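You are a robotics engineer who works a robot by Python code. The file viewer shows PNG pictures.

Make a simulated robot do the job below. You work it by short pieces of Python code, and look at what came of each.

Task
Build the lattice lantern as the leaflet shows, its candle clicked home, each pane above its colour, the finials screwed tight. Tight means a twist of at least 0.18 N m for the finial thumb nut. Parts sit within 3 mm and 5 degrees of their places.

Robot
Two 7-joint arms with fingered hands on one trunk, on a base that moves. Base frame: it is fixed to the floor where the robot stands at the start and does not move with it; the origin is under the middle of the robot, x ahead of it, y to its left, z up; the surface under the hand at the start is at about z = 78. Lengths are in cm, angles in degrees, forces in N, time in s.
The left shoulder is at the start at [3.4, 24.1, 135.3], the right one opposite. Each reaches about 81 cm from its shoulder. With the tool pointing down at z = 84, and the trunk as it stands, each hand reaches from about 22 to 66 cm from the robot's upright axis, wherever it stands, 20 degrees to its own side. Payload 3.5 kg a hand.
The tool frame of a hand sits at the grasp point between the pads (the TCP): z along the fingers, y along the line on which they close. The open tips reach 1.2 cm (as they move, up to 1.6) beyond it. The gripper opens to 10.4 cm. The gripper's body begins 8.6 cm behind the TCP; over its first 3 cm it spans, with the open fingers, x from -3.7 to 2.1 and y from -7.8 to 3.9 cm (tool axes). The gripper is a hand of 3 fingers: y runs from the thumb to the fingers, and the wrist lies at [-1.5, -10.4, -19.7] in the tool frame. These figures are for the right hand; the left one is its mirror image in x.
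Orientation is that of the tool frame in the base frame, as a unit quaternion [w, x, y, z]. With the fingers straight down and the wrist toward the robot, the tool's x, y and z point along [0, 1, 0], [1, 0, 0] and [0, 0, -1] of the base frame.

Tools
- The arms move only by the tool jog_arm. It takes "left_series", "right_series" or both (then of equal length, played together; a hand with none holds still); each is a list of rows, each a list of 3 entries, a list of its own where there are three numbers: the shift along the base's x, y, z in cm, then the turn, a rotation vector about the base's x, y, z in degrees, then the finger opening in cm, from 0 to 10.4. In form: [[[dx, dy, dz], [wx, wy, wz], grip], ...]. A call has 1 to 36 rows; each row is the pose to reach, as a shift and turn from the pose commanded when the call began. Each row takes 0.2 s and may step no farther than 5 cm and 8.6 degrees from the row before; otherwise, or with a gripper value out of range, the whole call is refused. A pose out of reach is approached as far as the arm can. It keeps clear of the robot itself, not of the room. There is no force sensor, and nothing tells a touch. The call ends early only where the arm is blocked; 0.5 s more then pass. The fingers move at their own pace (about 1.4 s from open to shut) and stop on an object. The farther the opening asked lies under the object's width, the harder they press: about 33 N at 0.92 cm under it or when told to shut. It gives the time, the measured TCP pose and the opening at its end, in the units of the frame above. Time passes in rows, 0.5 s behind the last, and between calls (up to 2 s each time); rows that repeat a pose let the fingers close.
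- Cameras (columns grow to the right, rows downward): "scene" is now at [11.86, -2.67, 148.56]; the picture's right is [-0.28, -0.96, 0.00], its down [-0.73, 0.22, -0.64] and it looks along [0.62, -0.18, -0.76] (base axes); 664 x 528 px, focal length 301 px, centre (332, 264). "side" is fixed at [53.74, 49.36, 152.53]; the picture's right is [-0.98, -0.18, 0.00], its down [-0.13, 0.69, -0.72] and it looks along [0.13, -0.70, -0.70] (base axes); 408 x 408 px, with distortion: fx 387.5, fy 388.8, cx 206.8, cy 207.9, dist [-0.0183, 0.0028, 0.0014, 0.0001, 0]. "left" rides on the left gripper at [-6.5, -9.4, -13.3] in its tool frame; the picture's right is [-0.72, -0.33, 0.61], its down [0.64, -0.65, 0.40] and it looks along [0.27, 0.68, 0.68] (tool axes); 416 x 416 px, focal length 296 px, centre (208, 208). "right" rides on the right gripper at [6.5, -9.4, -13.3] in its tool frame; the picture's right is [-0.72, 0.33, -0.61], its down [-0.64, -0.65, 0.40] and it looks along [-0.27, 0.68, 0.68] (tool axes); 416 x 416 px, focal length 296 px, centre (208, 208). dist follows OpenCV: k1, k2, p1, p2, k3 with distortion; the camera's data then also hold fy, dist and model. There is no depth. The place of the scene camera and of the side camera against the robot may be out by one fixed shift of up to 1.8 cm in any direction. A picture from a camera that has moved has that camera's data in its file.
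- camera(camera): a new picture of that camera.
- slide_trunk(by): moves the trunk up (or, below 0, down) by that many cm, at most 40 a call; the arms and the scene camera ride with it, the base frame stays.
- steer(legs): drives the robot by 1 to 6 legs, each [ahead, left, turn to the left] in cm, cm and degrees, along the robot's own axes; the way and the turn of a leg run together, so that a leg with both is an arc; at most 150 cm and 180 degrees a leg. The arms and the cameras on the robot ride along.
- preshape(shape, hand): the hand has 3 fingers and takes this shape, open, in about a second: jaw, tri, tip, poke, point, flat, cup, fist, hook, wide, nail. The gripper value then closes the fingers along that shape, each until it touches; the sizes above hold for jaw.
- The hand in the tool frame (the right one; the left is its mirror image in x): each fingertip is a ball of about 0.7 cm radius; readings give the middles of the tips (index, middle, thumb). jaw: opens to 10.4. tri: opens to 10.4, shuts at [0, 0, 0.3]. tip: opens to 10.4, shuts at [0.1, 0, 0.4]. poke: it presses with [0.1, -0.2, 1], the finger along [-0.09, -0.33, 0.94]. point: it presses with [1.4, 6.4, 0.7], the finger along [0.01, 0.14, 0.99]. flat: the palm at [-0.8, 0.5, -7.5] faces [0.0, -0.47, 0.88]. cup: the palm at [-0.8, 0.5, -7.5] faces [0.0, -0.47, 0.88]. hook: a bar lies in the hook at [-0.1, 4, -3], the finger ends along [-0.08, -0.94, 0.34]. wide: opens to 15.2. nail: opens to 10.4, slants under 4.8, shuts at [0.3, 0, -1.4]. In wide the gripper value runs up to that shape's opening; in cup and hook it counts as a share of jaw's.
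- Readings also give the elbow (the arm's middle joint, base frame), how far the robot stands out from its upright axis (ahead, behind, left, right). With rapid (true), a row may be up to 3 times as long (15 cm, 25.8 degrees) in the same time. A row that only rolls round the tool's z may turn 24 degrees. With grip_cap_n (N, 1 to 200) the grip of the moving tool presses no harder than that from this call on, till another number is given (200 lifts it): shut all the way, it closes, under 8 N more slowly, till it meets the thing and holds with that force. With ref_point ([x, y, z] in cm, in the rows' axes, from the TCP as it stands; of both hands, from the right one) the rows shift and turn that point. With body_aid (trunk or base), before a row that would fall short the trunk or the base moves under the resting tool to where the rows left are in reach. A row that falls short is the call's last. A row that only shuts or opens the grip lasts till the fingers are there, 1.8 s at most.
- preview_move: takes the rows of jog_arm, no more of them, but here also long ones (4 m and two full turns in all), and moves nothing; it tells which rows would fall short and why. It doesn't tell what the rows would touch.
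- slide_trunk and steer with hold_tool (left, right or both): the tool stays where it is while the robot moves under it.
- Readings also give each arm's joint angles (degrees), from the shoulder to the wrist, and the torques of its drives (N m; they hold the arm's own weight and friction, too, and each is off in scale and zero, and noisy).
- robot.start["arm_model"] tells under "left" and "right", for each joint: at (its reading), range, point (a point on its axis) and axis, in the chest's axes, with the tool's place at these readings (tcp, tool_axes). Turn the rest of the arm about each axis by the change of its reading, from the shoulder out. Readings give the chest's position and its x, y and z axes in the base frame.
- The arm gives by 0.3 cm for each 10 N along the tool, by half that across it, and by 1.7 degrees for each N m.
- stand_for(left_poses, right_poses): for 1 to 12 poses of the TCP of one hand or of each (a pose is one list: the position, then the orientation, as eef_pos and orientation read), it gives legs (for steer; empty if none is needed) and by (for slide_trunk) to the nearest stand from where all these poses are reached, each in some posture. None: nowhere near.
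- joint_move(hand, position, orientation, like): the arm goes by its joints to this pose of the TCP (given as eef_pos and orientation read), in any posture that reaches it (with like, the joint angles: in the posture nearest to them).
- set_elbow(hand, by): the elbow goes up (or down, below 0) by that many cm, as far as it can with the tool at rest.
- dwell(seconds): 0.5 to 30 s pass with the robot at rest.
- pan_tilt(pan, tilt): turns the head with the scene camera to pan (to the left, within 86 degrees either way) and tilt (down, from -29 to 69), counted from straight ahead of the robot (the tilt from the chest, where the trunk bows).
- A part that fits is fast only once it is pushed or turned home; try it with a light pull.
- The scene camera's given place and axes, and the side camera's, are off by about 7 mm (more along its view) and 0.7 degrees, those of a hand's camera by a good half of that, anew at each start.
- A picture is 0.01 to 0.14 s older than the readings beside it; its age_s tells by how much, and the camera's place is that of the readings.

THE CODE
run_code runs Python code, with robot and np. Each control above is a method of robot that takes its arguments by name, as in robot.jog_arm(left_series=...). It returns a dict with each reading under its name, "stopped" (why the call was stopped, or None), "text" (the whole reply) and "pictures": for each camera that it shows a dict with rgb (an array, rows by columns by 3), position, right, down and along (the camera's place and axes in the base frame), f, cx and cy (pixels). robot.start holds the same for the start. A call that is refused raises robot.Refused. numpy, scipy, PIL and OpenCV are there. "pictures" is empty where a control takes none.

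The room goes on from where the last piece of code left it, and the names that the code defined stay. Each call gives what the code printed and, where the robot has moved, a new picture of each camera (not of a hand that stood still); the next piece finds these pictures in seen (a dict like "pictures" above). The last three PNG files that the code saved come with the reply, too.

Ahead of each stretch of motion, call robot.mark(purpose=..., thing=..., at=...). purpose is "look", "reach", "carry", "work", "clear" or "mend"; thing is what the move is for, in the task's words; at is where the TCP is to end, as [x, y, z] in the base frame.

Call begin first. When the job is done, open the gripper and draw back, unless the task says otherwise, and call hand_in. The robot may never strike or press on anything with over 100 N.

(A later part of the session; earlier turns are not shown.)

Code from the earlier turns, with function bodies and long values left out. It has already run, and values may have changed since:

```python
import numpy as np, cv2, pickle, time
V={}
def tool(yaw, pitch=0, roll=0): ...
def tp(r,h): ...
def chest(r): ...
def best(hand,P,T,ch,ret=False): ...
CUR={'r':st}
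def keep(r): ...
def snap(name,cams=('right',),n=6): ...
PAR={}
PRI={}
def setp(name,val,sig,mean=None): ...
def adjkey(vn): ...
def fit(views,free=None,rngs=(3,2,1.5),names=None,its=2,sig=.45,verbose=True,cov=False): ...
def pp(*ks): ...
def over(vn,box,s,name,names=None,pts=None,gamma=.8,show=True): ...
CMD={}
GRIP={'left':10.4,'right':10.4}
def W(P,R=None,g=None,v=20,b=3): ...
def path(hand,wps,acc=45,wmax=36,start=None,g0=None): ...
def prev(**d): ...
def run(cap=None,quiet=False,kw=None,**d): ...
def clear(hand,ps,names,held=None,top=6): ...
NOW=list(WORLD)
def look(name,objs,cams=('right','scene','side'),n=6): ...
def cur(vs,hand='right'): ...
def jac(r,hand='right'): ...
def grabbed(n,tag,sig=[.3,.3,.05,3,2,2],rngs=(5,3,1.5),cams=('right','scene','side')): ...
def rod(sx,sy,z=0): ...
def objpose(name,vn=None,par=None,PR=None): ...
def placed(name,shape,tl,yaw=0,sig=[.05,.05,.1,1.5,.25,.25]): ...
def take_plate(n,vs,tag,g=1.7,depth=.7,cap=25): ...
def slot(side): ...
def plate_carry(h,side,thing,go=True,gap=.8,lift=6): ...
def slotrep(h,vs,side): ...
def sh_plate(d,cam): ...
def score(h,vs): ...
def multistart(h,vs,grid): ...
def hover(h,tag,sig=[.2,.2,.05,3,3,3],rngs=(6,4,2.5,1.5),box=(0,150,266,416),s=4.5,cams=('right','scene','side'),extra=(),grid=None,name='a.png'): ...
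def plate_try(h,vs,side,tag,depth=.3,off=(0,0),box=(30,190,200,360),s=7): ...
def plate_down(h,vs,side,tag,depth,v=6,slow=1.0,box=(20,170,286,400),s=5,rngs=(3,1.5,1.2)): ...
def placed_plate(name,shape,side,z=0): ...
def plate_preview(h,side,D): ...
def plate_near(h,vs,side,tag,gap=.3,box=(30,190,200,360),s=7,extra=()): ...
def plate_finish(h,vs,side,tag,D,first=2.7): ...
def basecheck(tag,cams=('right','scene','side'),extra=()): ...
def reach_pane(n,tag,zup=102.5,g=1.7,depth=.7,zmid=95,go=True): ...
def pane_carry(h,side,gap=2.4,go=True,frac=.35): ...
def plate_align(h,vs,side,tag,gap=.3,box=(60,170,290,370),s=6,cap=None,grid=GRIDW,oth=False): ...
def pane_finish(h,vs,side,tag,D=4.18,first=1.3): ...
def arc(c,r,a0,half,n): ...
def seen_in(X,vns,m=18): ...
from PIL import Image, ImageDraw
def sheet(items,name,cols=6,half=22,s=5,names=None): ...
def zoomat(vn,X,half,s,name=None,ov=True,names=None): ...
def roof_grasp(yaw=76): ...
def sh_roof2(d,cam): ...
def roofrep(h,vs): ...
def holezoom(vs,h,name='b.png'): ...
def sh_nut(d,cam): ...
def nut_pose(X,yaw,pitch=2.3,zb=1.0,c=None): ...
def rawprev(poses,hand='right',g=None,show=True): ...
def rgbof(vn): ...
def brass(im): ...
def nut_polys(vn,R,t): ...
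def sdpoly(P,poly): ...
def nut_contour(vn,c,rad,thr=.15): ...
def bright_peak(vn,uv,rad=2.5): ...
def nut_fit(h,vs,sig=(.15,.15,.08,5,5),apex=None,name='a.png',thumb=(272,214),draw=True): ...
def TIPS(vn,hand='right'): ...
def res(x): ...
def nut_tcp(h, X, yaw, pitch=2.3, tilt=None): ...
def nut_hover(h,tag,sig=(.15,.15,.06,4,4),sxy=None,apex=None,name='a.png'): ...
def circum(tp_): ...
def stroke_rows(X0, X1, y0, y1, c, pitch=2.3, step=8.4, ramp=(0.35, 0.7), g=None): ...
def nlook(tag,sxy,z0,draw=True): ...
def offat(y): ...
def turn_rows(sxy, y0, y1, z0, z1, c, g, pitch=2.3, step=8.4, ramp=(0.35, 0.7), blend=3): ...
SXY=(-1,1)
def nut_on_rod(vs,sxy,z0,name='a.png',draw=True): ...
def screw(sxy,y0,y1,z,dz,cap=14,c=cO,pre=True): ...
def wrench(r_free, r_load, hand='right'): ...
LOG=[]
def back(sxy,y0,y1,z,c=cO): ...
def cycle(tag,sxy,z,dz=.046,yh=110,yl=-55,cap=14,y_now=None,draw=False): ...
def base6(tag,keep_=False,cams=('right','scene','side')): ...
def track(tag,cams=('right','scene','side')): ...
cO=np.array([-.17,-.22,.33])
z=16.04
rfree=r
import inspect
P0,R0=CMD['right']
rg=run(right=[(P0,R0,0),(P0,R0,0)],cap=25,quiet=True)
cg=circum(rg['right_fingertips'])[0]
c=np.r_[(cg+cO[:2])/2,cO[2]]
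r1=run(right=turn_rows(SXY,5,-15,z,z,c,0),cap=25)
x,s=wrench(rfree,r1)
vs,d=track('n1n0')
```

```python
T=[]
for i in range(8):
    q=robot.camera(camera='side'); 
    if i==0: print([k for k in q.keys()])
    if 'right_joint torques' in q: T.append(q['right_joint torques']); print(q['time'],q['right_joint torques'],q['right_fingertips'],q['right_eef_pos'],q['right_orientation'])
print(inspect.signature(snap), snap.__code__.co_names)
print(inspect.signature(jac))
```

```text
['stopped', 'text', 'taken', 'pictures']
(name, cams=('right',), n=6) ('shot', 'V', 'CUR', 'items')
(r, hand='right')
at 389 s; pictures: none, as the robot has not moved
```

```python
print(q['text'][:1500]); print(q['taken'])
def nutcrop(vn,sxy,zf,hf=26,sc=18):
    pl=nut_polys(vn,np.eye(3),rod(*sxy,zf)); al=np.vstack(pl); c=(al.min(0)+al.max(0))/2; u0,v0=int(c[0]-hf),int(c[1]-hf)
    return Image.fromarray((np.clip(rgbof(vn)/255*1.5,0,1)**.7*255).astype(np.uint8)).crop((u0,v0,u0+2*hf,v0+2*hf)).resize((2*hf*sc,)*2,Image.BICUBIC)
S_=Image.new('RGB',(2*60*13,60*13))
for i,vn in enumerate(['n1m0_right','n1n0_right']): S_.paste(nutcrop(vn,SXY,z,30,13),(i*60*13,0))
S_.save('a.png')
print([k for k in V if k.startswith('n1') and k.endswith('right')])
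```

```text
taken

['n1a0_right', 'n1a_right', 'n1b_right', 'n1c_right', 'n1d_right', 'n1e_right', 'n1e2_right', 'n1f_right', 'n1f2_right', 'n1g_right', 'n1h_right', 'n1i_right', 'n1i2_right', 'n1j0_right', 'n1j02_right', 'n1j1_right', 'n1j12_right', 'n1j2_right', 'n1j22_right', 'n1j3_right', 'n1j32_right', 'n1j4_right', 'n1j42_right', 'n1j5_right', 'n1j52_right', 'n1j6_right', 'n1j62_right', 'n1j7_right', 'n1j72_right', 'n1k_right', 'n1l_right', 'n1m0_right', 'n1n0_right']
at 389 s; pictures: a.png
```

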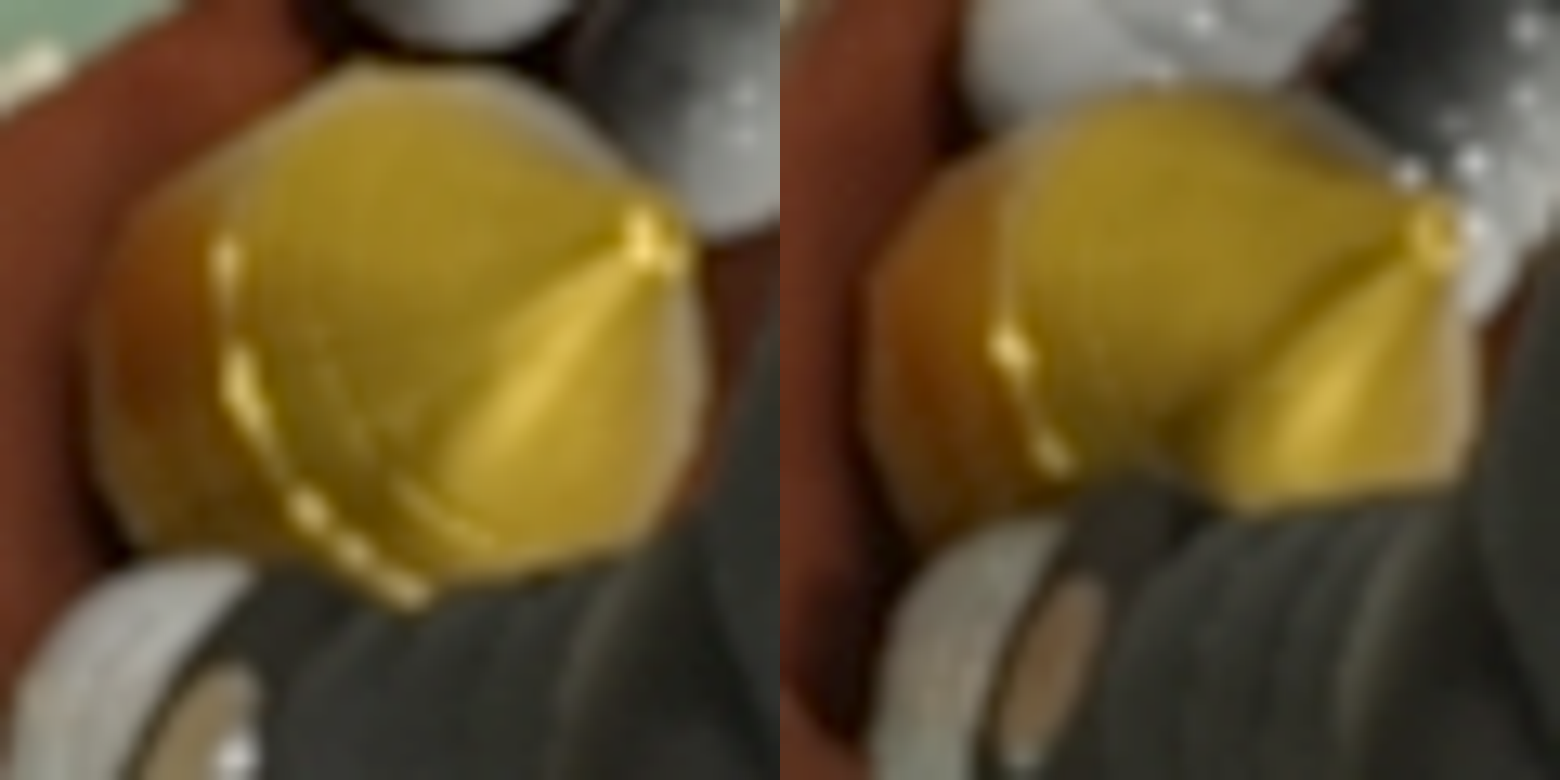

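```python
def avg(rs):
    r=dict(rs[-1]); r['right_joint torques']=np.mean([q['right_joint torques'] for q in rs],0); return r
L=[r1]
for i in range(2):
    q=keep(robot.dwell(seconds=.5)); L.append(q); print(q['time'],q['right_joint torques'],q['right_fingertips'],q['right_eef_pos'])
P0,R0=CMD['right']
O=[run(right=[(P0,R0,3.4)],quiet=True)]
O.append(keep(robot.dwell(seconds=.5)))
for q in O: print(q['time'],q['right_joint torques'],q['right_fingertips'],q['right_eef_pos'])
for l in L: print(wrench(avg(O),l)[0].round(2))
vs,d=track('n1o0')
S_=Image.new('RGB',(3*60*9,60*9))
for i,vn in enumerate(['n1m0_right','n1n0_right','n1o0_right']): S_.paste(nutcrop(vn,SXY,z,30,9),(i*60*9,0))
S_.save('a.png')
```

```text
389.4 [4.46, 12.55, 2.93, -1.22, -0.26, -1.28, -0.25] [[0.65, 1.18, 0.36], [-1.15, 1.28, 0.38], [-0.48, -1.81, 0.25]] [54.1, -31.74, 98.53]
389.9 [4.17, 12.35, 3.11, -1.05, -0.23, -1.19, -0.18] [[0.65, 1.18, 0.36], [-1.15, 1.28, 0.38], [-0.23, -1.89, 0.23]] [54.1, -31.76, 98.54]
391.2 [4.42, 10.98, 4.65, 0.77, -0.47, -0.05, -0.15] [[0.57, 2.5, 0.46], [-1.11, 2.38, 0.39], [-0.15, -2.53, 0.29]] [53.99, -31.93, 98.52]
391.7 [4.47, 10.7, 4.39, 0.29, -0.51, -0.05, -0.15] [[0.57, 2.37, 0.45], [-1.11, 2.38, 0.39], [-0.07, -2.51, 0.33]] [53.99, -31.91, 98.52]
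[-2.6  -5.68  1.52 -0.04 -0.01 -0.21]
[-3.43 -5.21  2.4   0.02  0.01 -0.13]
[-2.96 -4.61  1.84  0.01  0.01 -0.2 ]
fine right [ 53.92 -32.11  98.53] -cmd [-0.03 -0.12 -0.02] [ 0.  -0.3  0.1]
  lantern [ 57.43 -39.45 -17.93] shift [-0.01  0.05  0.17] true-cmd [ 0.05 -0.08 -0.15]
at 392 s; pictures: scene, right, side, a.png
```

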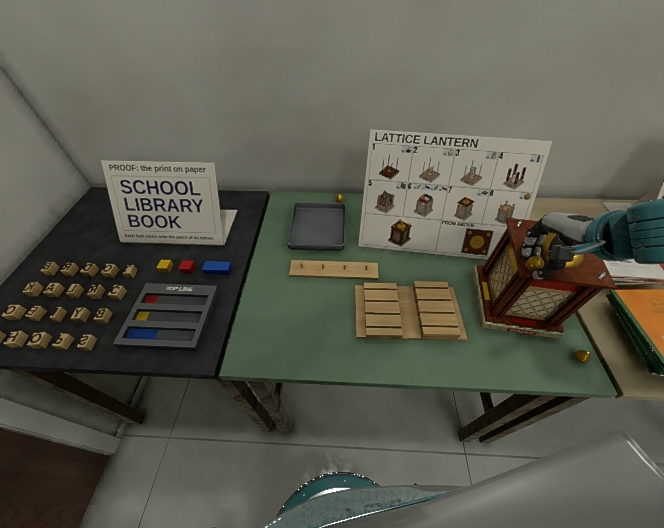

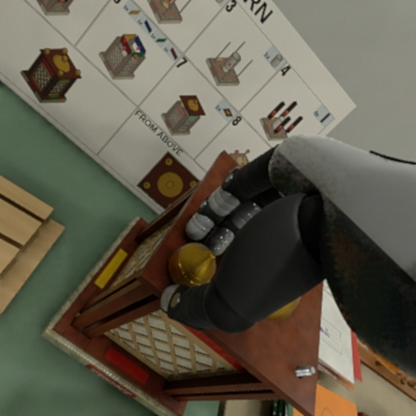

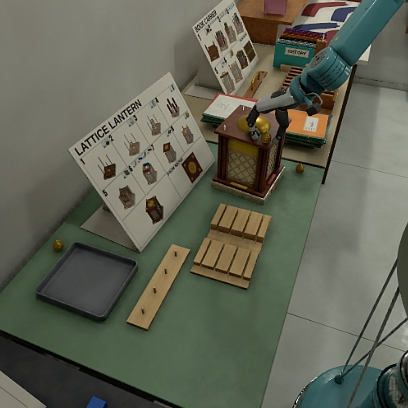

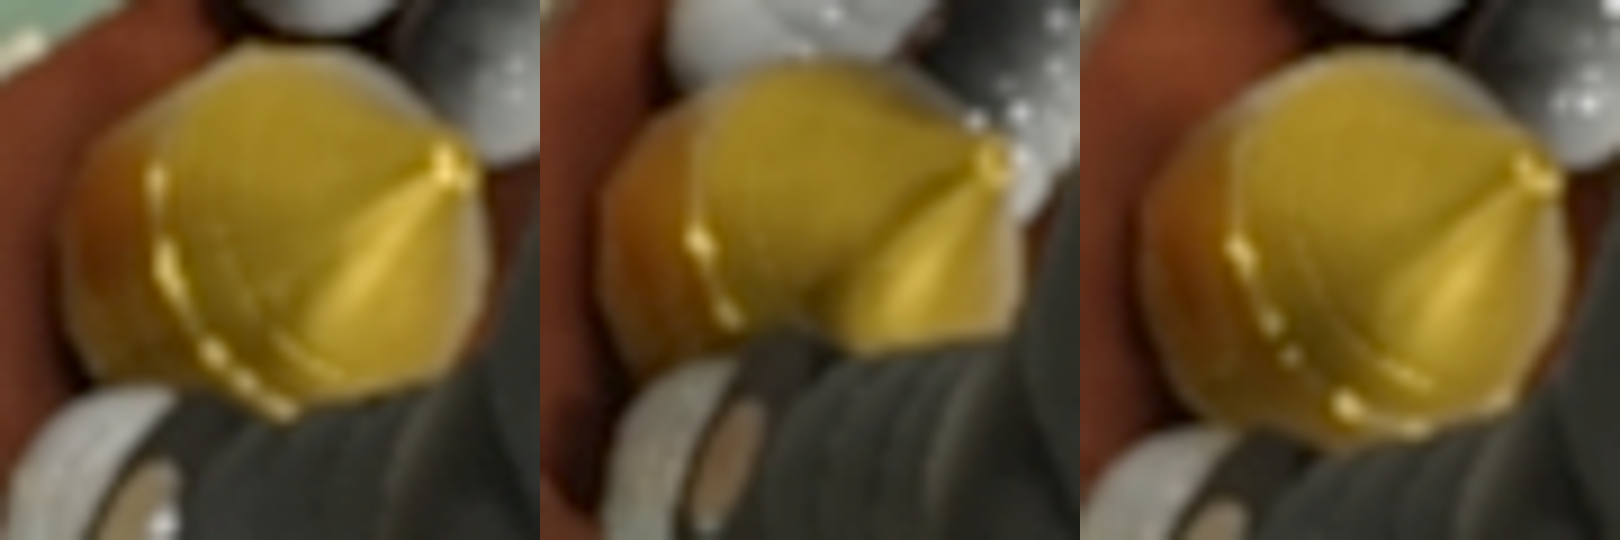

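```python
def twist_rows(sxy,y0,y1,z,c0,c1,g=0,pitch=2.3,step=8.4):
    n=int(np.ceil(abs(y1-y0)/step)); o=[]
    pose=lambda y,c:(rod(*sxy,z+1.0)-offat(y)-tool(y,pitch)@c,tool(y,pitch))
    e=CMD['right'][0]-pose(y0,np.array(c0))[0]
    for i in range(n):
        f=(i+1)/n; P,R=pose(y0+(y1-y0)*f,np.array(c0)+(np.array(c1)-np.array(c0))*f); o.append((P+e*max(0,1-(i+1)/2),R,g))
    return o
P0,R0=CMD['right']
rg=run(right=[(P0,R0,0),(P0,R0,0)],cap=200,quiet=True)
print('grip',circum(rg['right_fingertips']),rg['right_fingertips'],rg['right_width']); print('wrench grip',wrench(avg(O),rg)[0].round(2))
cg=circum(rg['right_fingertips'])[0]
ok=abs(cg[0]+.25)<.25 and rg['right_width']>1.1
if ok:
    r1=run(right=twist_rows(SXY,-15,-48,z,[-.19,cg[1],.33],[-.30,cg[1],.33]))
    print('end',circum(r1['right_fingertips']),r1['right_fingertips'],r1['right_joint torques'])
vs,d=track('n1p0')
S_=Image.new('RGB',(2*60*13,60*13))
for i,vn in enumerate(['n1o0_right','n1p0_right']): S_.paste(nutcrop(vn,SXY,z,30,13),(i*60*13,0))
S_.save('a.png')
```

```text
grip (array([-0.25, -0.07]), np.float64(1.6255075507425292)) [[0.76, 1.21, 0.27], [-1.03, 1.36, 0.42], [0.01, -1.67, 0.21]] 1.67
wrench grip [ 0.68 -2.79  1.49 -0.03 -0.01  0.01]
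t=394.6 stopped=None 
 right P=[ 54.22 -31.67  98.39] yaw=-47.04 zaxis=[0.034, -0.027, -0.999] w=1.22 tips=[[0.54, 1.0, 0.27], [-1.16, 1.52, 0.39], [-0.79, -1.76, 0.17]]
  q=[-4.7, 81.9, -7.7, 131.1, 33.6, -88.6, 100.4] tau=[3.97, 11.88, 4.34, 0.75, -0.51, -2.44, -0.18] elbow=[25.25, -44.05, 122.06]
 robot=[11.01, 8.26, 8.3] chest=[14.06, 8.88, 127.37]
  err right [ 0.31  0.26 -0.17] [ 0.11 -0.4   0.97]
end (array([-0.72, -0.09]), np.float64(1.669704759664202)) [[0.54, 1.0, 0.27], [-1.16, 1.52, 0.39], [-0.79, -1.76, 0.17]] [3.97, 11.88, 4.34, 0.75, -0.51, -2.44, -0.18]
fine right [ 54.32 -31.71  98.45] -cmd [ 0.41  0.22 -0.11] [ 0.08 -0.41  0.92]
  lantern [ 57.43 -39.45 -17.93] shift [-0.01 -0.06  0.04] true-cmd [ 0.36  0.22 -0.15]
at 395 s; pictures: scene, right, side, a.png
```

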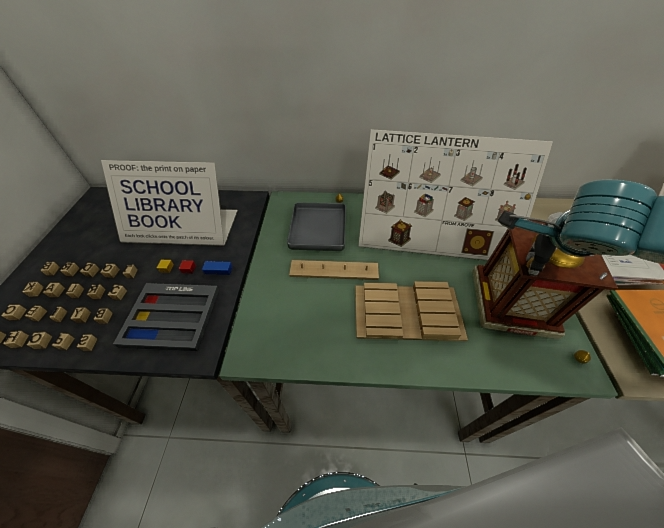

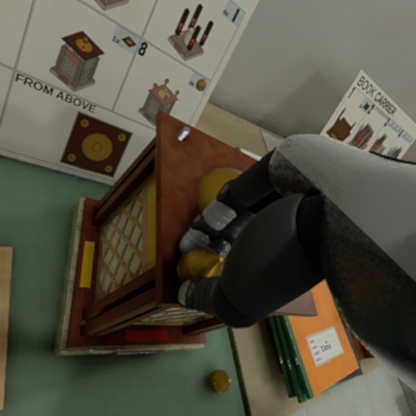

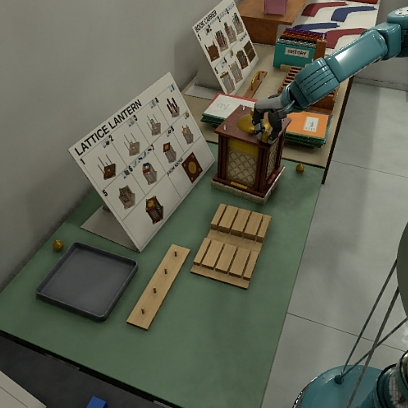

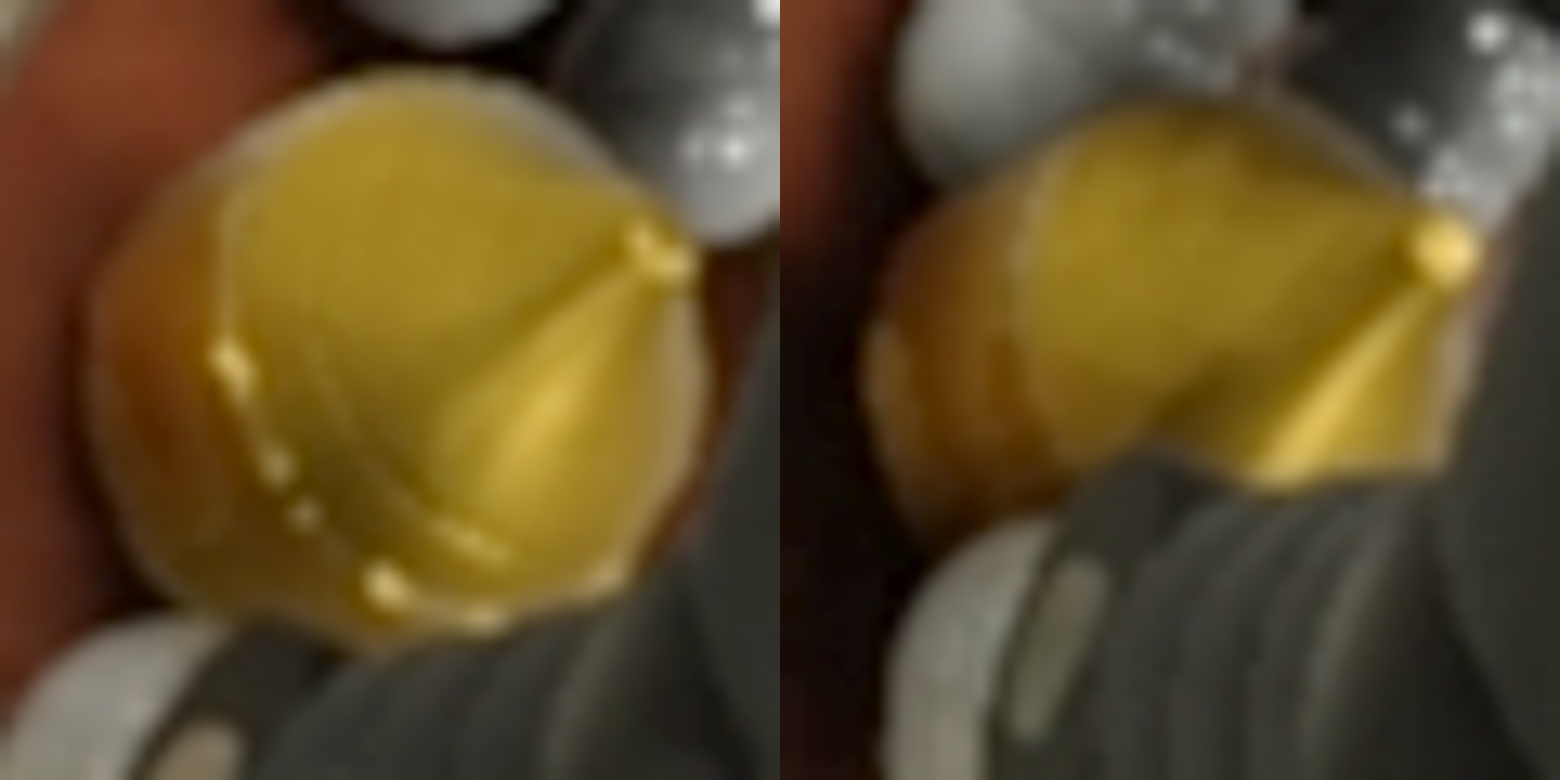

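```python
P0,R0=CMD['right']
robot.mark(purpose='clear',thing='finial',at=P0.round(1).tolist())
O=[run(right=[(P0,R0,4.0)],quiet=True)]
O.append(keep(robot.dwell(seconds=.5)))
for q in O: print(q['time'],q['right_joint torques'],q['right_fingertips'],q['right_eef_pos'])
x,s=wrench(avg(O),r1); print(x.round(2),s, 'tool frame F',(R0.T@x[:3]).round(1)); print(jac(r1,'right').round(2))
vs,d=track('n1q0')
S_=Image.new('RGB',(2*60*13,60*13))
for i,vn in enumerate(['n1o0_right','n1q0_right']): S_.paste(nutcrop(vn,SXY,z,30,13),(i*60*13,0))
S_.save('a.png')
```

```text
396.4 [5.29, 9.67, 5.5, 2.05, -0.76, -0.04, -0.16] [[0.59, 2.7, 0.4], [-1.12, 2.87, 0.37], [-0.04, -2.84, 0.36]] [53.75, -31.98, 98.55]
396.9 [4.78, 10.16, 5.48, 2.18, -0.79, -0.01, -0.18] [[0.59, 2.7, 0.4], [-1.12, 2.87, 0.37], [-0.04, -2.84, 0.36]] [53.76, -31.98, 98.55]
[-8.33 -5.9   3.81 -0.   -0.   -0.42] 0.07704412394091781 tool frame F [-10.1  -1.   -3.9]
[[ 0.28  0.04  0.32  0.14 -0.99  0.  ]
 [ 0.07 -0.22  0.21 -0.98 -0.14  0.16]
 [ 0.26 -0.01  0.32  0.12 -0.98 -0.14]
 [-0.09  0.34  0.07  0.31 -0.1   0.95]
 [-0.16  0.11 -0.11  0.63  0.76 -0.13]
 [ 0.13  0.18 -0.01  0.65 -0.43  0.62]
 [ 0.03  0.02  0.01  0.44 -0.46 -0.77]]
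fine right [ 53.9  -31.9   98.44] -cmd [-0.01  0.03 -0.12] [-0.06 -0.23  0.3 ]
  lantern [ 57.41 -39.42 -17.62] shift [-0.01  0.04  0.31] true-cmd [ 0.03 -0.06 -0.06]
at 397 s; pictures: scene, right, side, a.png
```

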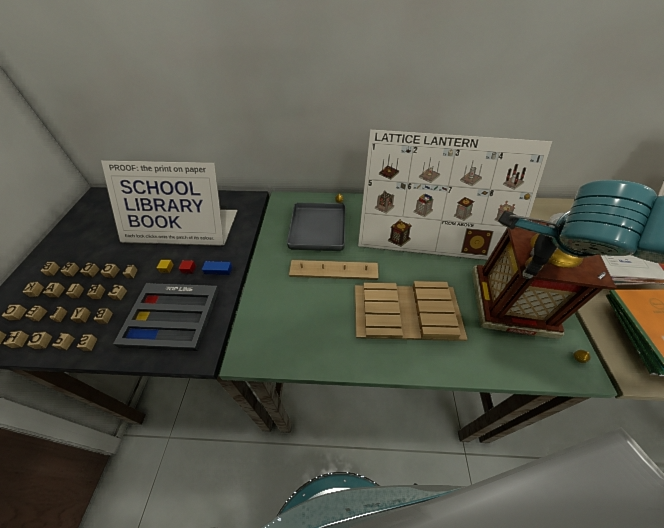

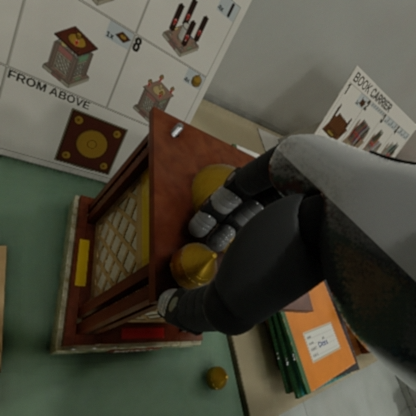

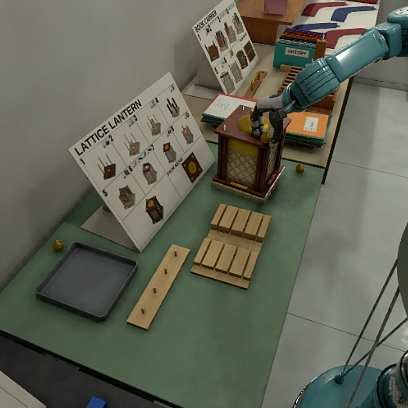

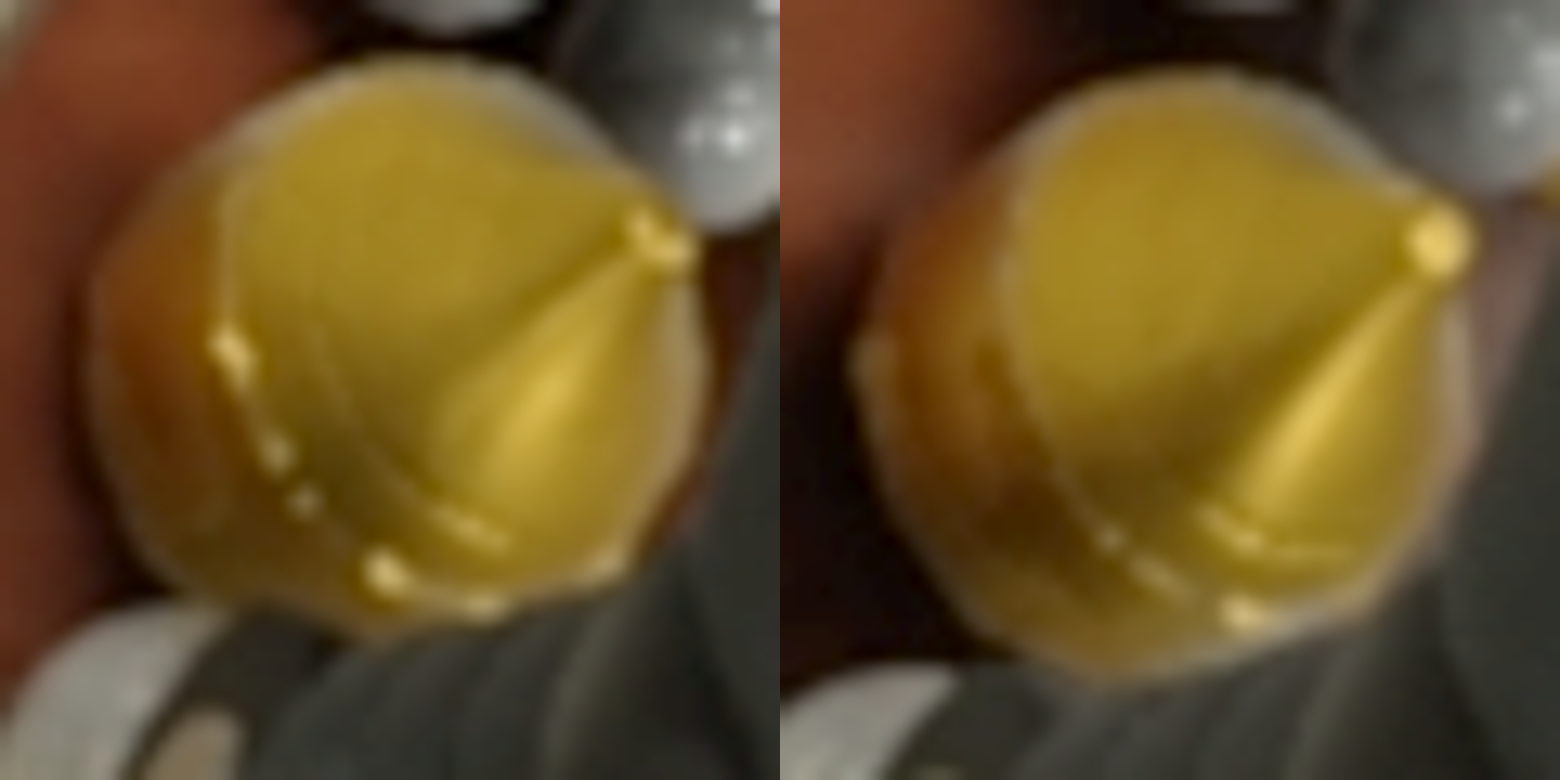

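```python
placed('NA','nut',[-PAR['d_base'][0],PAR['d_base'][0],16.04],0)
print(objpose('NA')[1], rod(-1,1,16.04))
p0=PAR['nB'].copy(); print(PRI['nB'])
setp('nB',p0,[.3,.3,1e-4,1e-4,1e-4,1e-4])
fit(vs,free=lambda k:k.startswith('adj') or k=='nB',rngs=(3,2,1.5,1.2),names=[n for n in NOW if n!='NA']); pp('nB'); 
sheet([(v,objpose('nB')[1]+[0,0,1.2],['nB']) for v in vs],'a.png',cols=3,half=18,s=12)
XB=objpose('nB')[1]
sv=dict(CMD),dict(GRIP)
for yaw in (-20,0,25,50,75,100):
    Pg,Rg=nut_pose(XB,yaw); CMD['right']=(Pg+[0,0,3],Rg); GRIP['right']=4
    print(yaw,end=' '); clear('right',[(Pg+[0,0,3],Rg,4),(Pg,Rg,4)],[n for n in NOW if n!='nB'],top=5)
    CMD.update(sv[0]); GRIP.update(sv[1]); print('   margin',best('right',Pg,Rg,chest(CUR['r']),True))
```

```text
[ 53.65 -32.14  97.15] [ 53.65 -32.14  97.15]
(array([ 42.5, -46.6,   0. ,   0. ,   0. ,   0. ]), array([0.5, 0.5, 0. , 0. , 0. , 0. ]))
{'n1q0_right': (361, 0.28), 'n1q0_scene': (590, 0.23), 'n1q0_side': (639, 0.2)}
nB [42.379, -46.42, 0.0, 0.0, 0.0, 0.0] +- [0.03, 0.04, 0.0, 0.0, 0.0, 0.0]
-20 clear: [('table', (-0.15, 'thumb', 2)), ('base', (1.71, 'fing', 2)), ('Q_FR', (2.5, 'fing', 2)), ('LR', (3.99, 'fing', 2)), ('LF', (4.51, 'fing', 1))]
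   margin (np.float64(35.62449093495883), array([-30.38,  23.13,  41.73,  97.89,  43.8 , -44.77,  -8.03]))
0 clear: [('table', (-0.15, 'thumb', 2)), ('base', (0.73, 'fing', 2)), ('Q_FR', (1.27, 'fing', 1)), ('LR', (3.15, 'fing', 2)), ('LF', (3.34, 'fing', 1))]
   margin (np.float64(38.38919652283704), array([-26.13,  24.39,  47.13,  89.92,  64.26, -53.76, -43.74]))
25 clear: [('table', (-0.15, 'thumb', 2)), ('base', (0.76, 'fing', 2)), ('Q_FR', (1.29, 'fing', 1)), ('LR', (3.17, 'fing', 2)), ('LF', (3.24, 'fing', 1))]
   margin (np.float64(43.55335465457695), array([-18.7 ,  29.58,  50.01,  77.03,  74.46, -71.45, -74.75]))
50 clear: [('table', (-0.15, 'thumb', 2)), ('base', (1.14, 'fing', 2)), ('Q_FR', (1.64, 'fing', 1)), ('LF', (3.24, 'fing', 1)), ('LR', (3.64, 'fing', 2))]
   margin (np.float64(42.02551631624277), array([-23.56,  50.46,  27.05,  62.03, 103.72, -69.66, -98.94]))
75 clear: [('table', (-0.15, 'thumb', 2)), ('Q_FR', (2.56, 'palm', 1)), ('base', (2.64, 'fing', 2)), ('LF', (4.44, 'palm', 1)), ('RF', (4.52, 'palm', 1))]
   margin (np.float64(26.037582435438424), array([  -2.56,   69.85,  -26.29,   46.04,  137.12,  -72.41, -129.1 ]))
100 clear: [('table', (-0.15, 'thumb', 2)), ('Q_FR', (3.21, 'palm', 2)), ('base', (4.07, 'fing', 2)), ('RF', (4.18, 'palm', 1)), ('LF', (4.94, 'palm', 1))]
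   margin (np.float64(10.93338763911558), array([  15.11,   53.16,    7.32,   30.93,   77.12, -101.1 , -145.14]))
at 397 s; pictures: a.png
```

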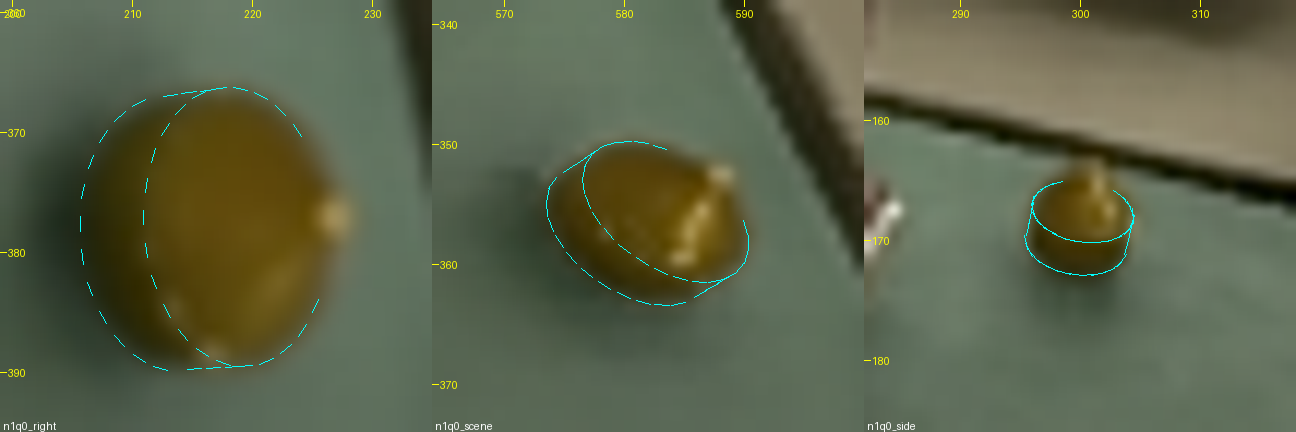

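```python
P0,R0=CMD['right']
def rodpose(sxy,y,z,c=cO,pitch=2.3): return (rod(*sxy,z+1.0)-tool(y,pitch)@c,tool(y,pitch))
for yp in (-25,60):
    Pg,Rg=nut_pose(XB,yp); FR=(-1,-1)
    poses=[(P0+[0,0,3.5],R0),(np.r_[Pg[:2]+[-1,3],101.],tool((yp-48)/2,2.3)),(Pg+[0,0,3.2],Rg),(Pg,Rg),(Pg+[0,0,3],Rg),(np.r_[Pg[:2],101.],tool((yp+110)/2,2.3)),rodpose(FR,110,18.1),rodpose(FR,110,16.5),rodpose(FR,30,16.5),rodpose(FR,-55,16.5),rodpose(FR,30,16.5),rodpose(FR,110,16.5)]
    t=rawprev(poses); print(t[:600]); print()
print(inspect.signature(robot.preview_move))
```

```text
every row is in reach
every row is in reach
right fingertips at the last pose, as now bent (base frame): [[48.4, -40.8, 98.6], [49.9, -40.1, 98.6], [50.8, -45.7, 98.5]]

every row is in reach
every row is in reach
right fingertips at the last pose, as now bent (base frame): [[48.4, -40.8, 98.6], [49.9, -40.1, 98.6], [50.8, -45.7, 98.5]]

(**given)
at 397 s; pictures: scene, side
```

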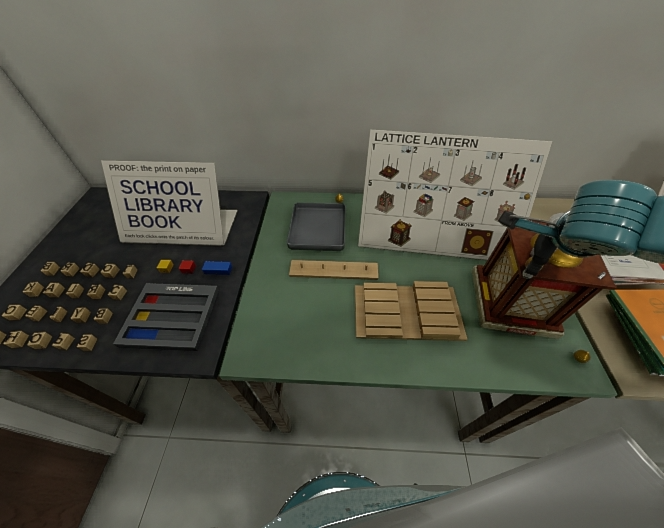

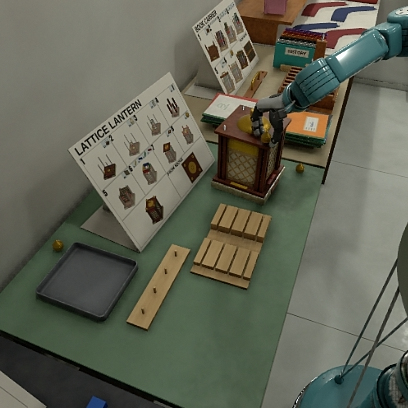

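```python
P0,R0=CMD['right']; yp=62
Pg,Rg=nut_pose(XB,yp); out=np.array([-.9,-.42,0])
wps=[W(P0+[0,0,3.8],R0,4,v=10,b=1.5),W([46,-38.5,103.],tool(-5,2.3),4,v=22,b=3),W(np.r_[Pg[:2],98.]+out*2,tool(40,2.3),4,v=22,b=3),W(Pg+[0,0,5]+out*.2,Rg,4,v=22,b=1.5),W(Pg+[0,0,.15],Rg,4,v=7)]
ps=path('right',wps); print(len(ps)); clear('right',ps,[n for n in NOW if n not in('nB',)]); clear('right',ps,['nB'],top=2); t=prev(right=ps)
```

```text
22
clear: [('table', (0.0, 'thumb', 22)), ('RF', (0.62, 'fing', 1)), ('NA', (0.67, 'thumb', 1)), ('base', (1.69, 'thumb', 1)), ('Q_FL', (1.92, 'thumb', 1)), ('PL', (2.17, 'fing', 1))]
clear: [('table', (0.0, 'thumb', 22)), ('nB', (0.58, 'thumb', 22))]
22 rows: every row is in reach
right fingertips at the last pose, as now bent (base frame): [[42.9, -43.6, 79.1], [44.4, -44.3, 79.1], [40.8, -48.8, 79.0]]
at 397 s; pictures: scene, side
```

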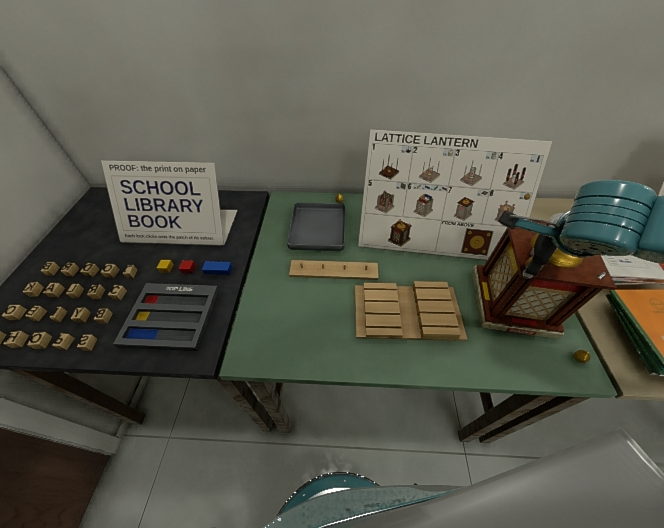

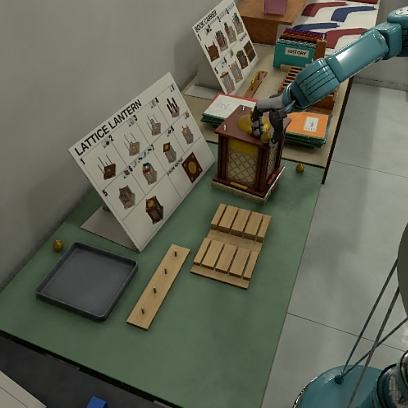

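```python
import io,contextlib
def clr(ps,names,start=None,held=None,top=6,hand='right'):
    sv=dict(CMD),dict(GRIP)
    if start is not None: CMD[hand]=(start[0],start[1]); GRIP[hand]=start[2]
    f=io.StringIO()
    try:
        with contextlib.redirect_stdout(f): clear(hand,ps,names,held=held,top=top)
    finally: CMD.update(sv[0]); GRIP.update(sv[1])
    s=f.getvalue().strip(); print(s); return dict(eval(s[6:]))
dd=clr(ps[5:],[n for n in NOW if n!='nB'],start=ps[4])
if min(v[0] for k,v in dd.items() if k!='table')>1.2:
    robot.mark(purpose='reach',thing='finial',at=Pg.round(1).tolist())
    r=run(right=ps)
    vs=look('n2a',NOW); fit(vs,free=lambda k:k.startswith('adj') or k=='nB',rngs=(4,2.5,1.5,1.2),names=[n for n in NOW if n!='NA']); pp('nB',adjkey(vs[0]))
    Pt,Rt=cur(vs); print('true-cmd',Pt-CMD['right'][0],'nut band in tool',Rt.T@(objpose('nB')[1]+[0,0,1]-Pt))
    _=over(vs[0],(130,200,260,330),8,'a.png')
```

```text
clear: [('table', (0.0, 'thumb', 17)), ('RF', (1.8, 'fing', 11)), ('base', (1.86, 'fing', 17)), ('Q_FR', (2.47, 'fing', 17)), ('NA', (3.64, 'fing', 1)), ('LF', (3.8, 'fing', 17))]
t=401.6 stopped=None 
 right P=[ 42.18 -46.33  79.44] yaw=61.98 zaxis=[0.015, 0.035, -0.999] w=4.14 tips=[[0.59, 2.7, 0.4], [-1.12, 2.87, 0.37], [-0.04, -2.84, 0.36]]
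  q=[-14.5, 51.6, 24.2, 53.9, 98.7, -80.4, -109.5] tau=[0.88, 12.67, 4.2, 3.13, 0.39, -0.16, -0.11] elbow=[19.39, -39.33, 109.64]
 robot=[11.0, 8.26, 8.3] chest=[13.85, 8.75, 127.41]
  err right [-0.02 -0.1  -0.02] [-0.    0.22 -0.01]
fine right [ 42.18 -46.33  79.49] -cmd [-0.02 -0.1   0.03] [0.02 0.19 0.04]
{'n2a_right': (162, 0.26), 'n2a_scene': (669, 0.22), 'n2a_side': (677, 0.19)}
nB [42.355, -46.408, 0.0, 0.0, 0.0, 0.0] +- [0.04, 0.05, 0.0, 0.0, 0.0, 0.0]
adj_right_401.60 [-0.056, 0.063, -0.032, 0.021, -0.053, 0.044] +- [0.03, 0.03, 0.03, 0.05, 0.07, 0.07]
true-cmd [-0.08 -0.04 -0.  ] nut band in tool [-0.27 -0.04  0.48]
at 402 s; pictures: scene, right, side, a.png
```

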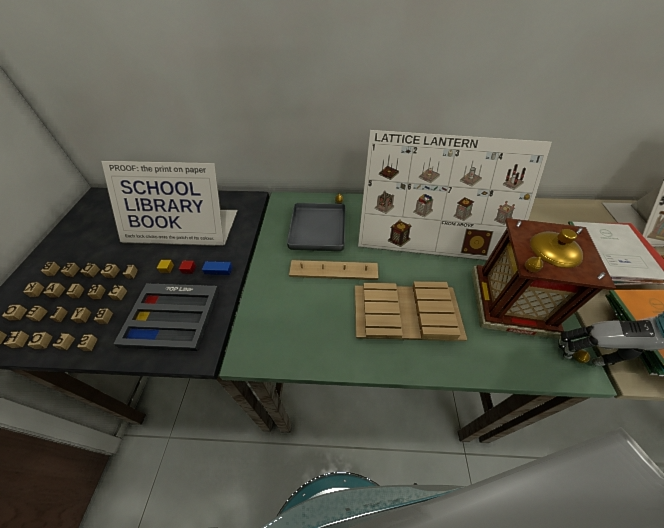

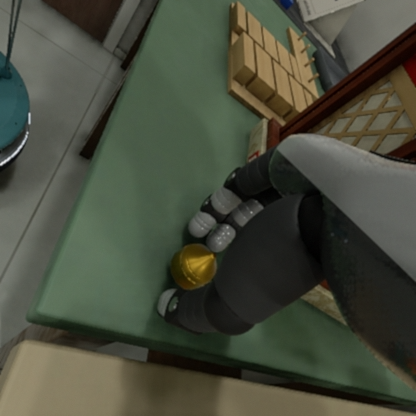

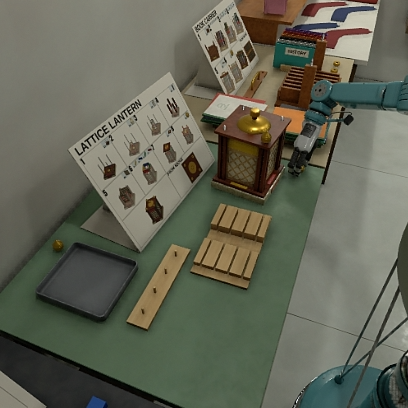

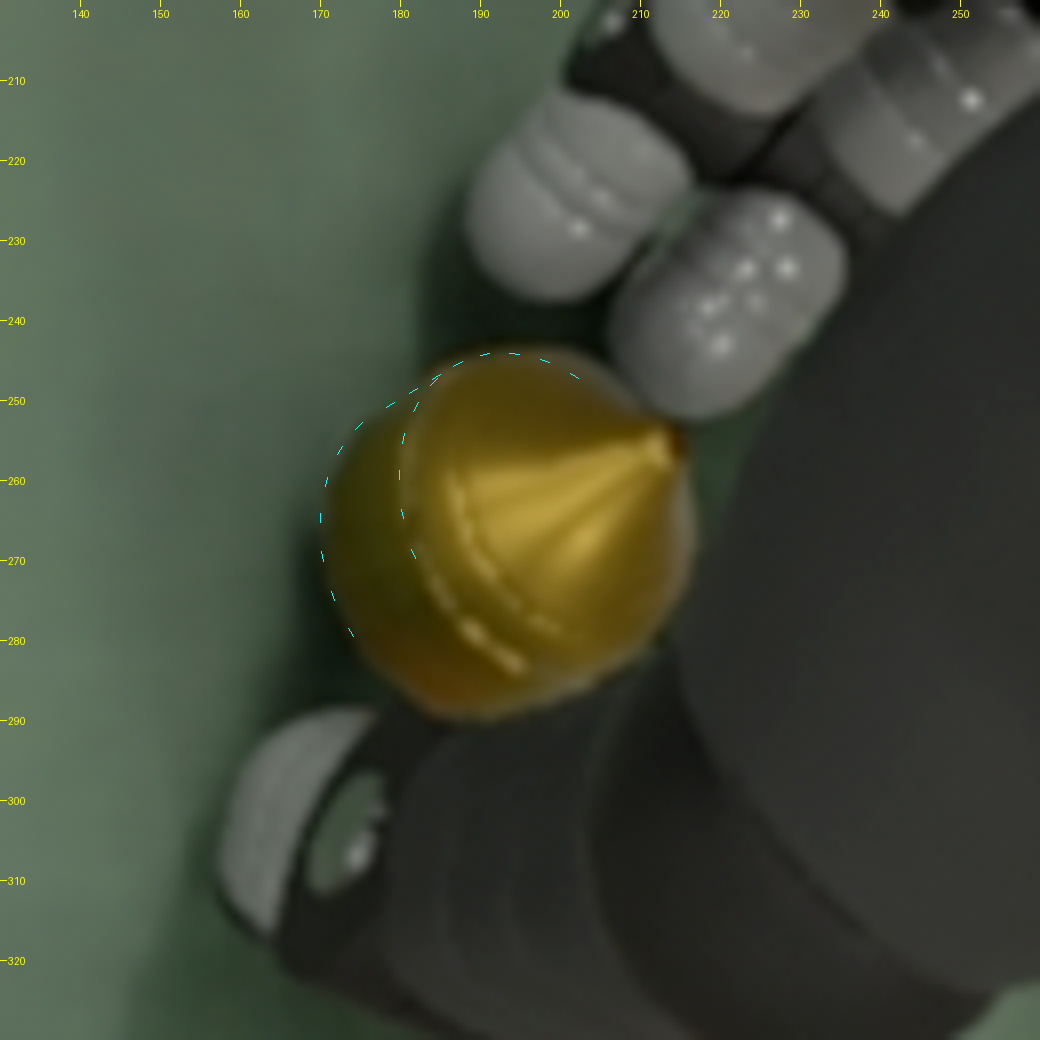

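```python
P0,R0=CMD['right']; P1=P0+R0@[0,.1,0]+[0,0,-.14]
r=run(right=[(P1,R0,3.2),(P1,R0,0),(P1,R0,0)],cap=12); print(circum(r['right_fingertips']))
h,vs=grabbed('nB','n2b',sig=[.3,.3,.1,1e-3,4,4])
R_,t_=nut_fit(h,vs,sig=(.15,.15,.06,4,4)); print(t_,np.degrees(R_[:2,2]))
```

```text
t=403.5 stopped=None 
 right P=[ 42.31 -46.31  79.36] yaw=61.98 zaxis=[0.015, 0.033, -0.999] w=1.91 tips=[[0.67, 1.76, 0.36], [-1.17, 1.53, 0.44], [-0.06, -1.71, 0.25]]
  q=[-14.1, 51.6, 23.9, 53.5, 98.6, -80.3, -109.7] tau=[1.74, 12.91, 3.72, 3.1, 0.46, -0.27, -0.17] elbow=[19.49, -39.29, 109.31]
 robot=[11.0, 8.26, 8.3] chest=[13.84, 8.75, 127.41]
  err right [ 0.06 -0.17  0.03] [-0.11  0.25 -0.01]
(array([-0.06,  0.1 ]), np.float64(1.8111622740326323))
fine right [ 42.29 -46.37  79.32] -cmd [ 0.04 -0.23 -0.01] [-0.    0.14 -0.04]
{'n2b_right': (133, 0.43), 'n2b_scene': (698, 0.23), 'n2b_side': (715, 0.2)}
nBh [0.02, -0.126, -0.253, -61.975, -1.417, 2.448] +- [0.07, 0.04, 0.08, 0.0, 3.14, 2.62]
adj_right_403.50 [0.039, 0.02, 0.013, -0.036, 0.071, -0.002] +- [0.04, 0.04, 0.03, 0.05, 0.07, 0.07]
true-cmd [ 0.08 -0.21  0.  ]
nBh [  0.03  -0.2   -0.24 -61.97  -1.95  -0.49] +- [0.02 0.01 0.03 0.69 0.7 ] n [75, 25, 4] apex res [ 1.7 -1. ]
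[ 42.55 -46.4   78.04] [-1.37 -0.04]
at 404 s; pictures: scene, right, side, a.png
```

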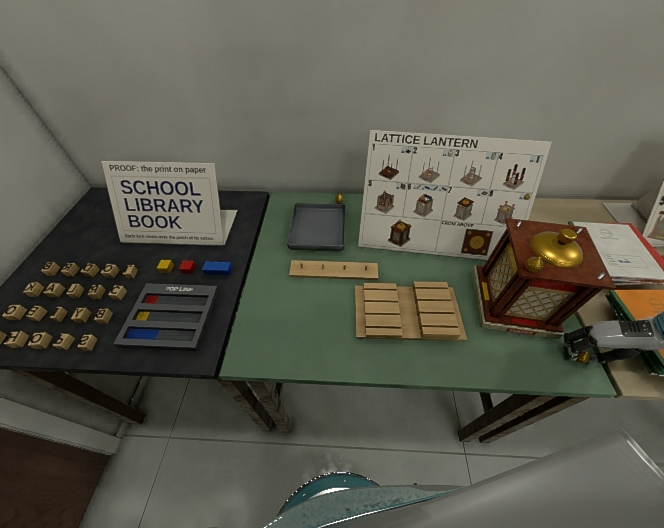

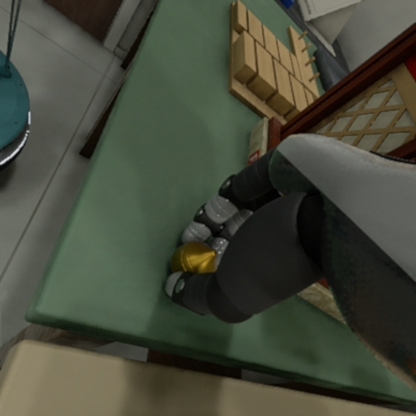

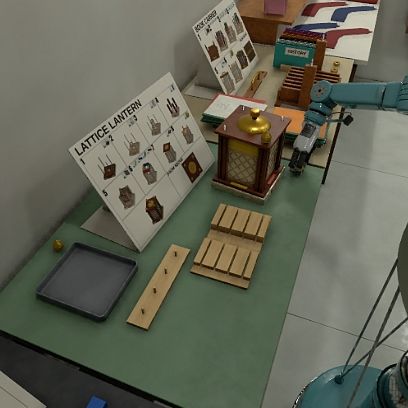

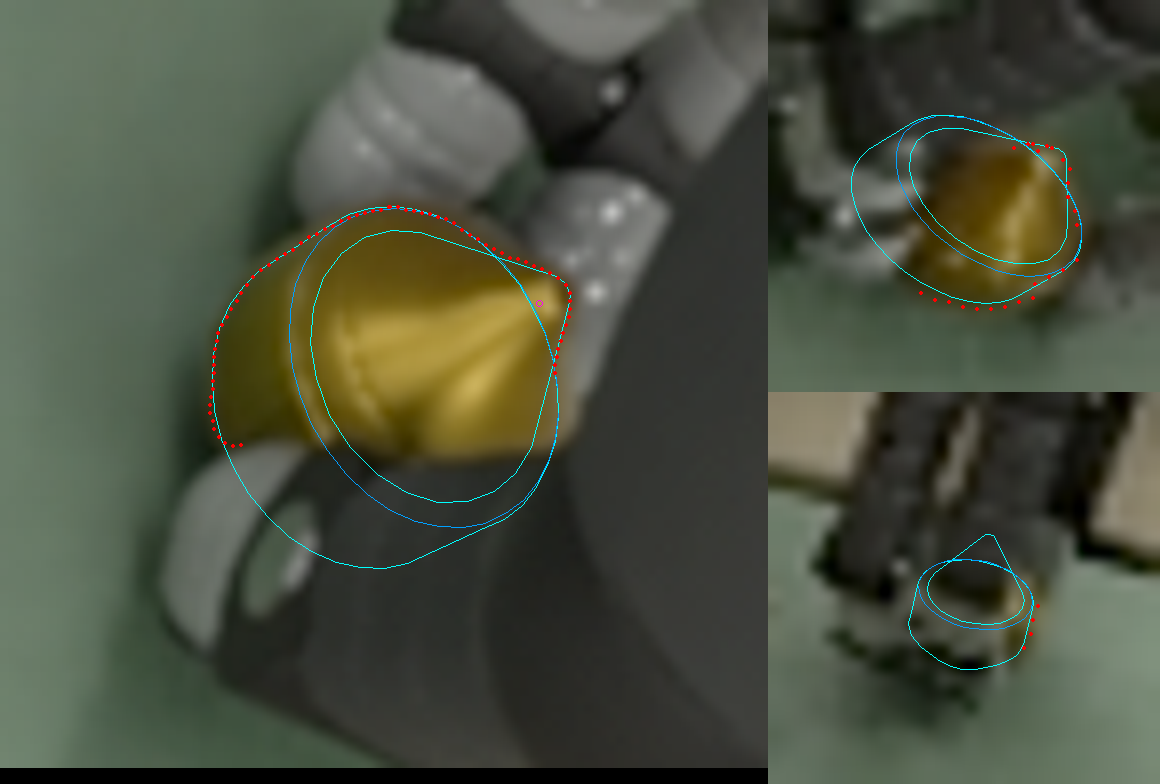

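```python
for e in LOG:
    if isinstance(e,dict) and 270<e['time']<303:
        print(e['time'],e['right_eef_pos'],e['right_width'],e['right_fingertips'],circum(e['right_fingertips']))
S_=Image.new('RGB',(3*520,2*520))
for i,vn in enumerate(['n1a_right','n1b_right','n1c_right','n1d_right','n2a_right','n2b_right']):
    S_.paste(Image.fromarray((np.clip(rgbof(vn)/255*1.3,0,1)**.7*255).astype(np.uint8)).crop((150,205,254,309)).resize((520,520),Image.BICUBIC),((i%3)*520,(i//3)*520))
S_.save('a.png')
print({k:PAR[k].round(2) for k in PAR if k.startswith('nAh') or (k.startswith('n1') and k.endswith('_h'))})
```

```text
282.5 [54.21, -31.96, 98.66] 3.73 [[0.55, 2.52, 0.39], [-1.13, 2.64, 0.39], [-0.03, -2.77, 0.34]] (array([-0.48, -0.04]), np.float64(2.7623320973230023))
287.4 [53.83, -31.86, 98.95] 3.39 [[0.58, 2.47, 0.4], [-1.03, 2.41, 0.48], [0.04, -2.36, 0.31]] (array([-0.14,  0.11]), np.float64(2.47150231247606))
288.9 [53.81, -31.83, 98.93] 1.86 [[0.58, 1.21, 0.32], [-1.2, 1.37, 0.34], [0.09, -1.91, 0.21]] (array([-0.45, -0.23]), np.float64(1.7661390137757134))
293.7 [54.47, -31.97, 98.68] 1.59 [[0.59, 1.14, 0.44], [-1.06, 1.31, 0.43], [-0.03, -1.89, 0.33]] (array([-0.39, -0.24]), np.float64(1.6891392181971117))
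295.1 [54.26, -32.06, 98.64] 3.78 [[0.59, 2.71, 0.34], [-1.08, 2.6, 0.43], [-0.04, -2.7, 0.3]] (array([-0.07,  0.05]), np.float64(2.745738600637082))
300.0 [53.86, -31.94, 98.78] 3.14 [[0.56, 2.1, 0.35], [-1.09, 2.2, 0.42], [-0.05, -2.09, 0.2]] (array([-0.39,  0.1 ]), np.float64(2.2149471144502813))
301.5 [53.8, -31.87, 98.92] 1.8 [[0.54, 1.3, 0.42], [-1.14, 1.3, 0.41], [0.0, -1.96, 0.34]] (array([-0.3 , -0.24]), np.float64(1.7503184291680371))
{'nAh': array([ -0.25,  -0.34,  -0.3 , -10.04,  -1.  ,   1.2 ]), 'n1b_h': array([ -0.25,  -0.42,  -0.28, -10.04,  -3.82,   0.15]), 'n1c_h': array([ -0.26,  -0.42,  -0.27, -10.04,  -4.88,   0.17]), 'n1d_h': array([ -0.22,  -0.54,  -0.27, -10.04,  -3.48,   0.39]), 'n1e_h': array([ -0.27,  -0.5 ,  -0.28, -10.04,  -0.4 ,   0.73]), 'n1f_h': array([ -0.34,  -0.59,  -0.3 , -10.04,  -3.02,   0.66])}
at 404 s; pictures: a.png
```

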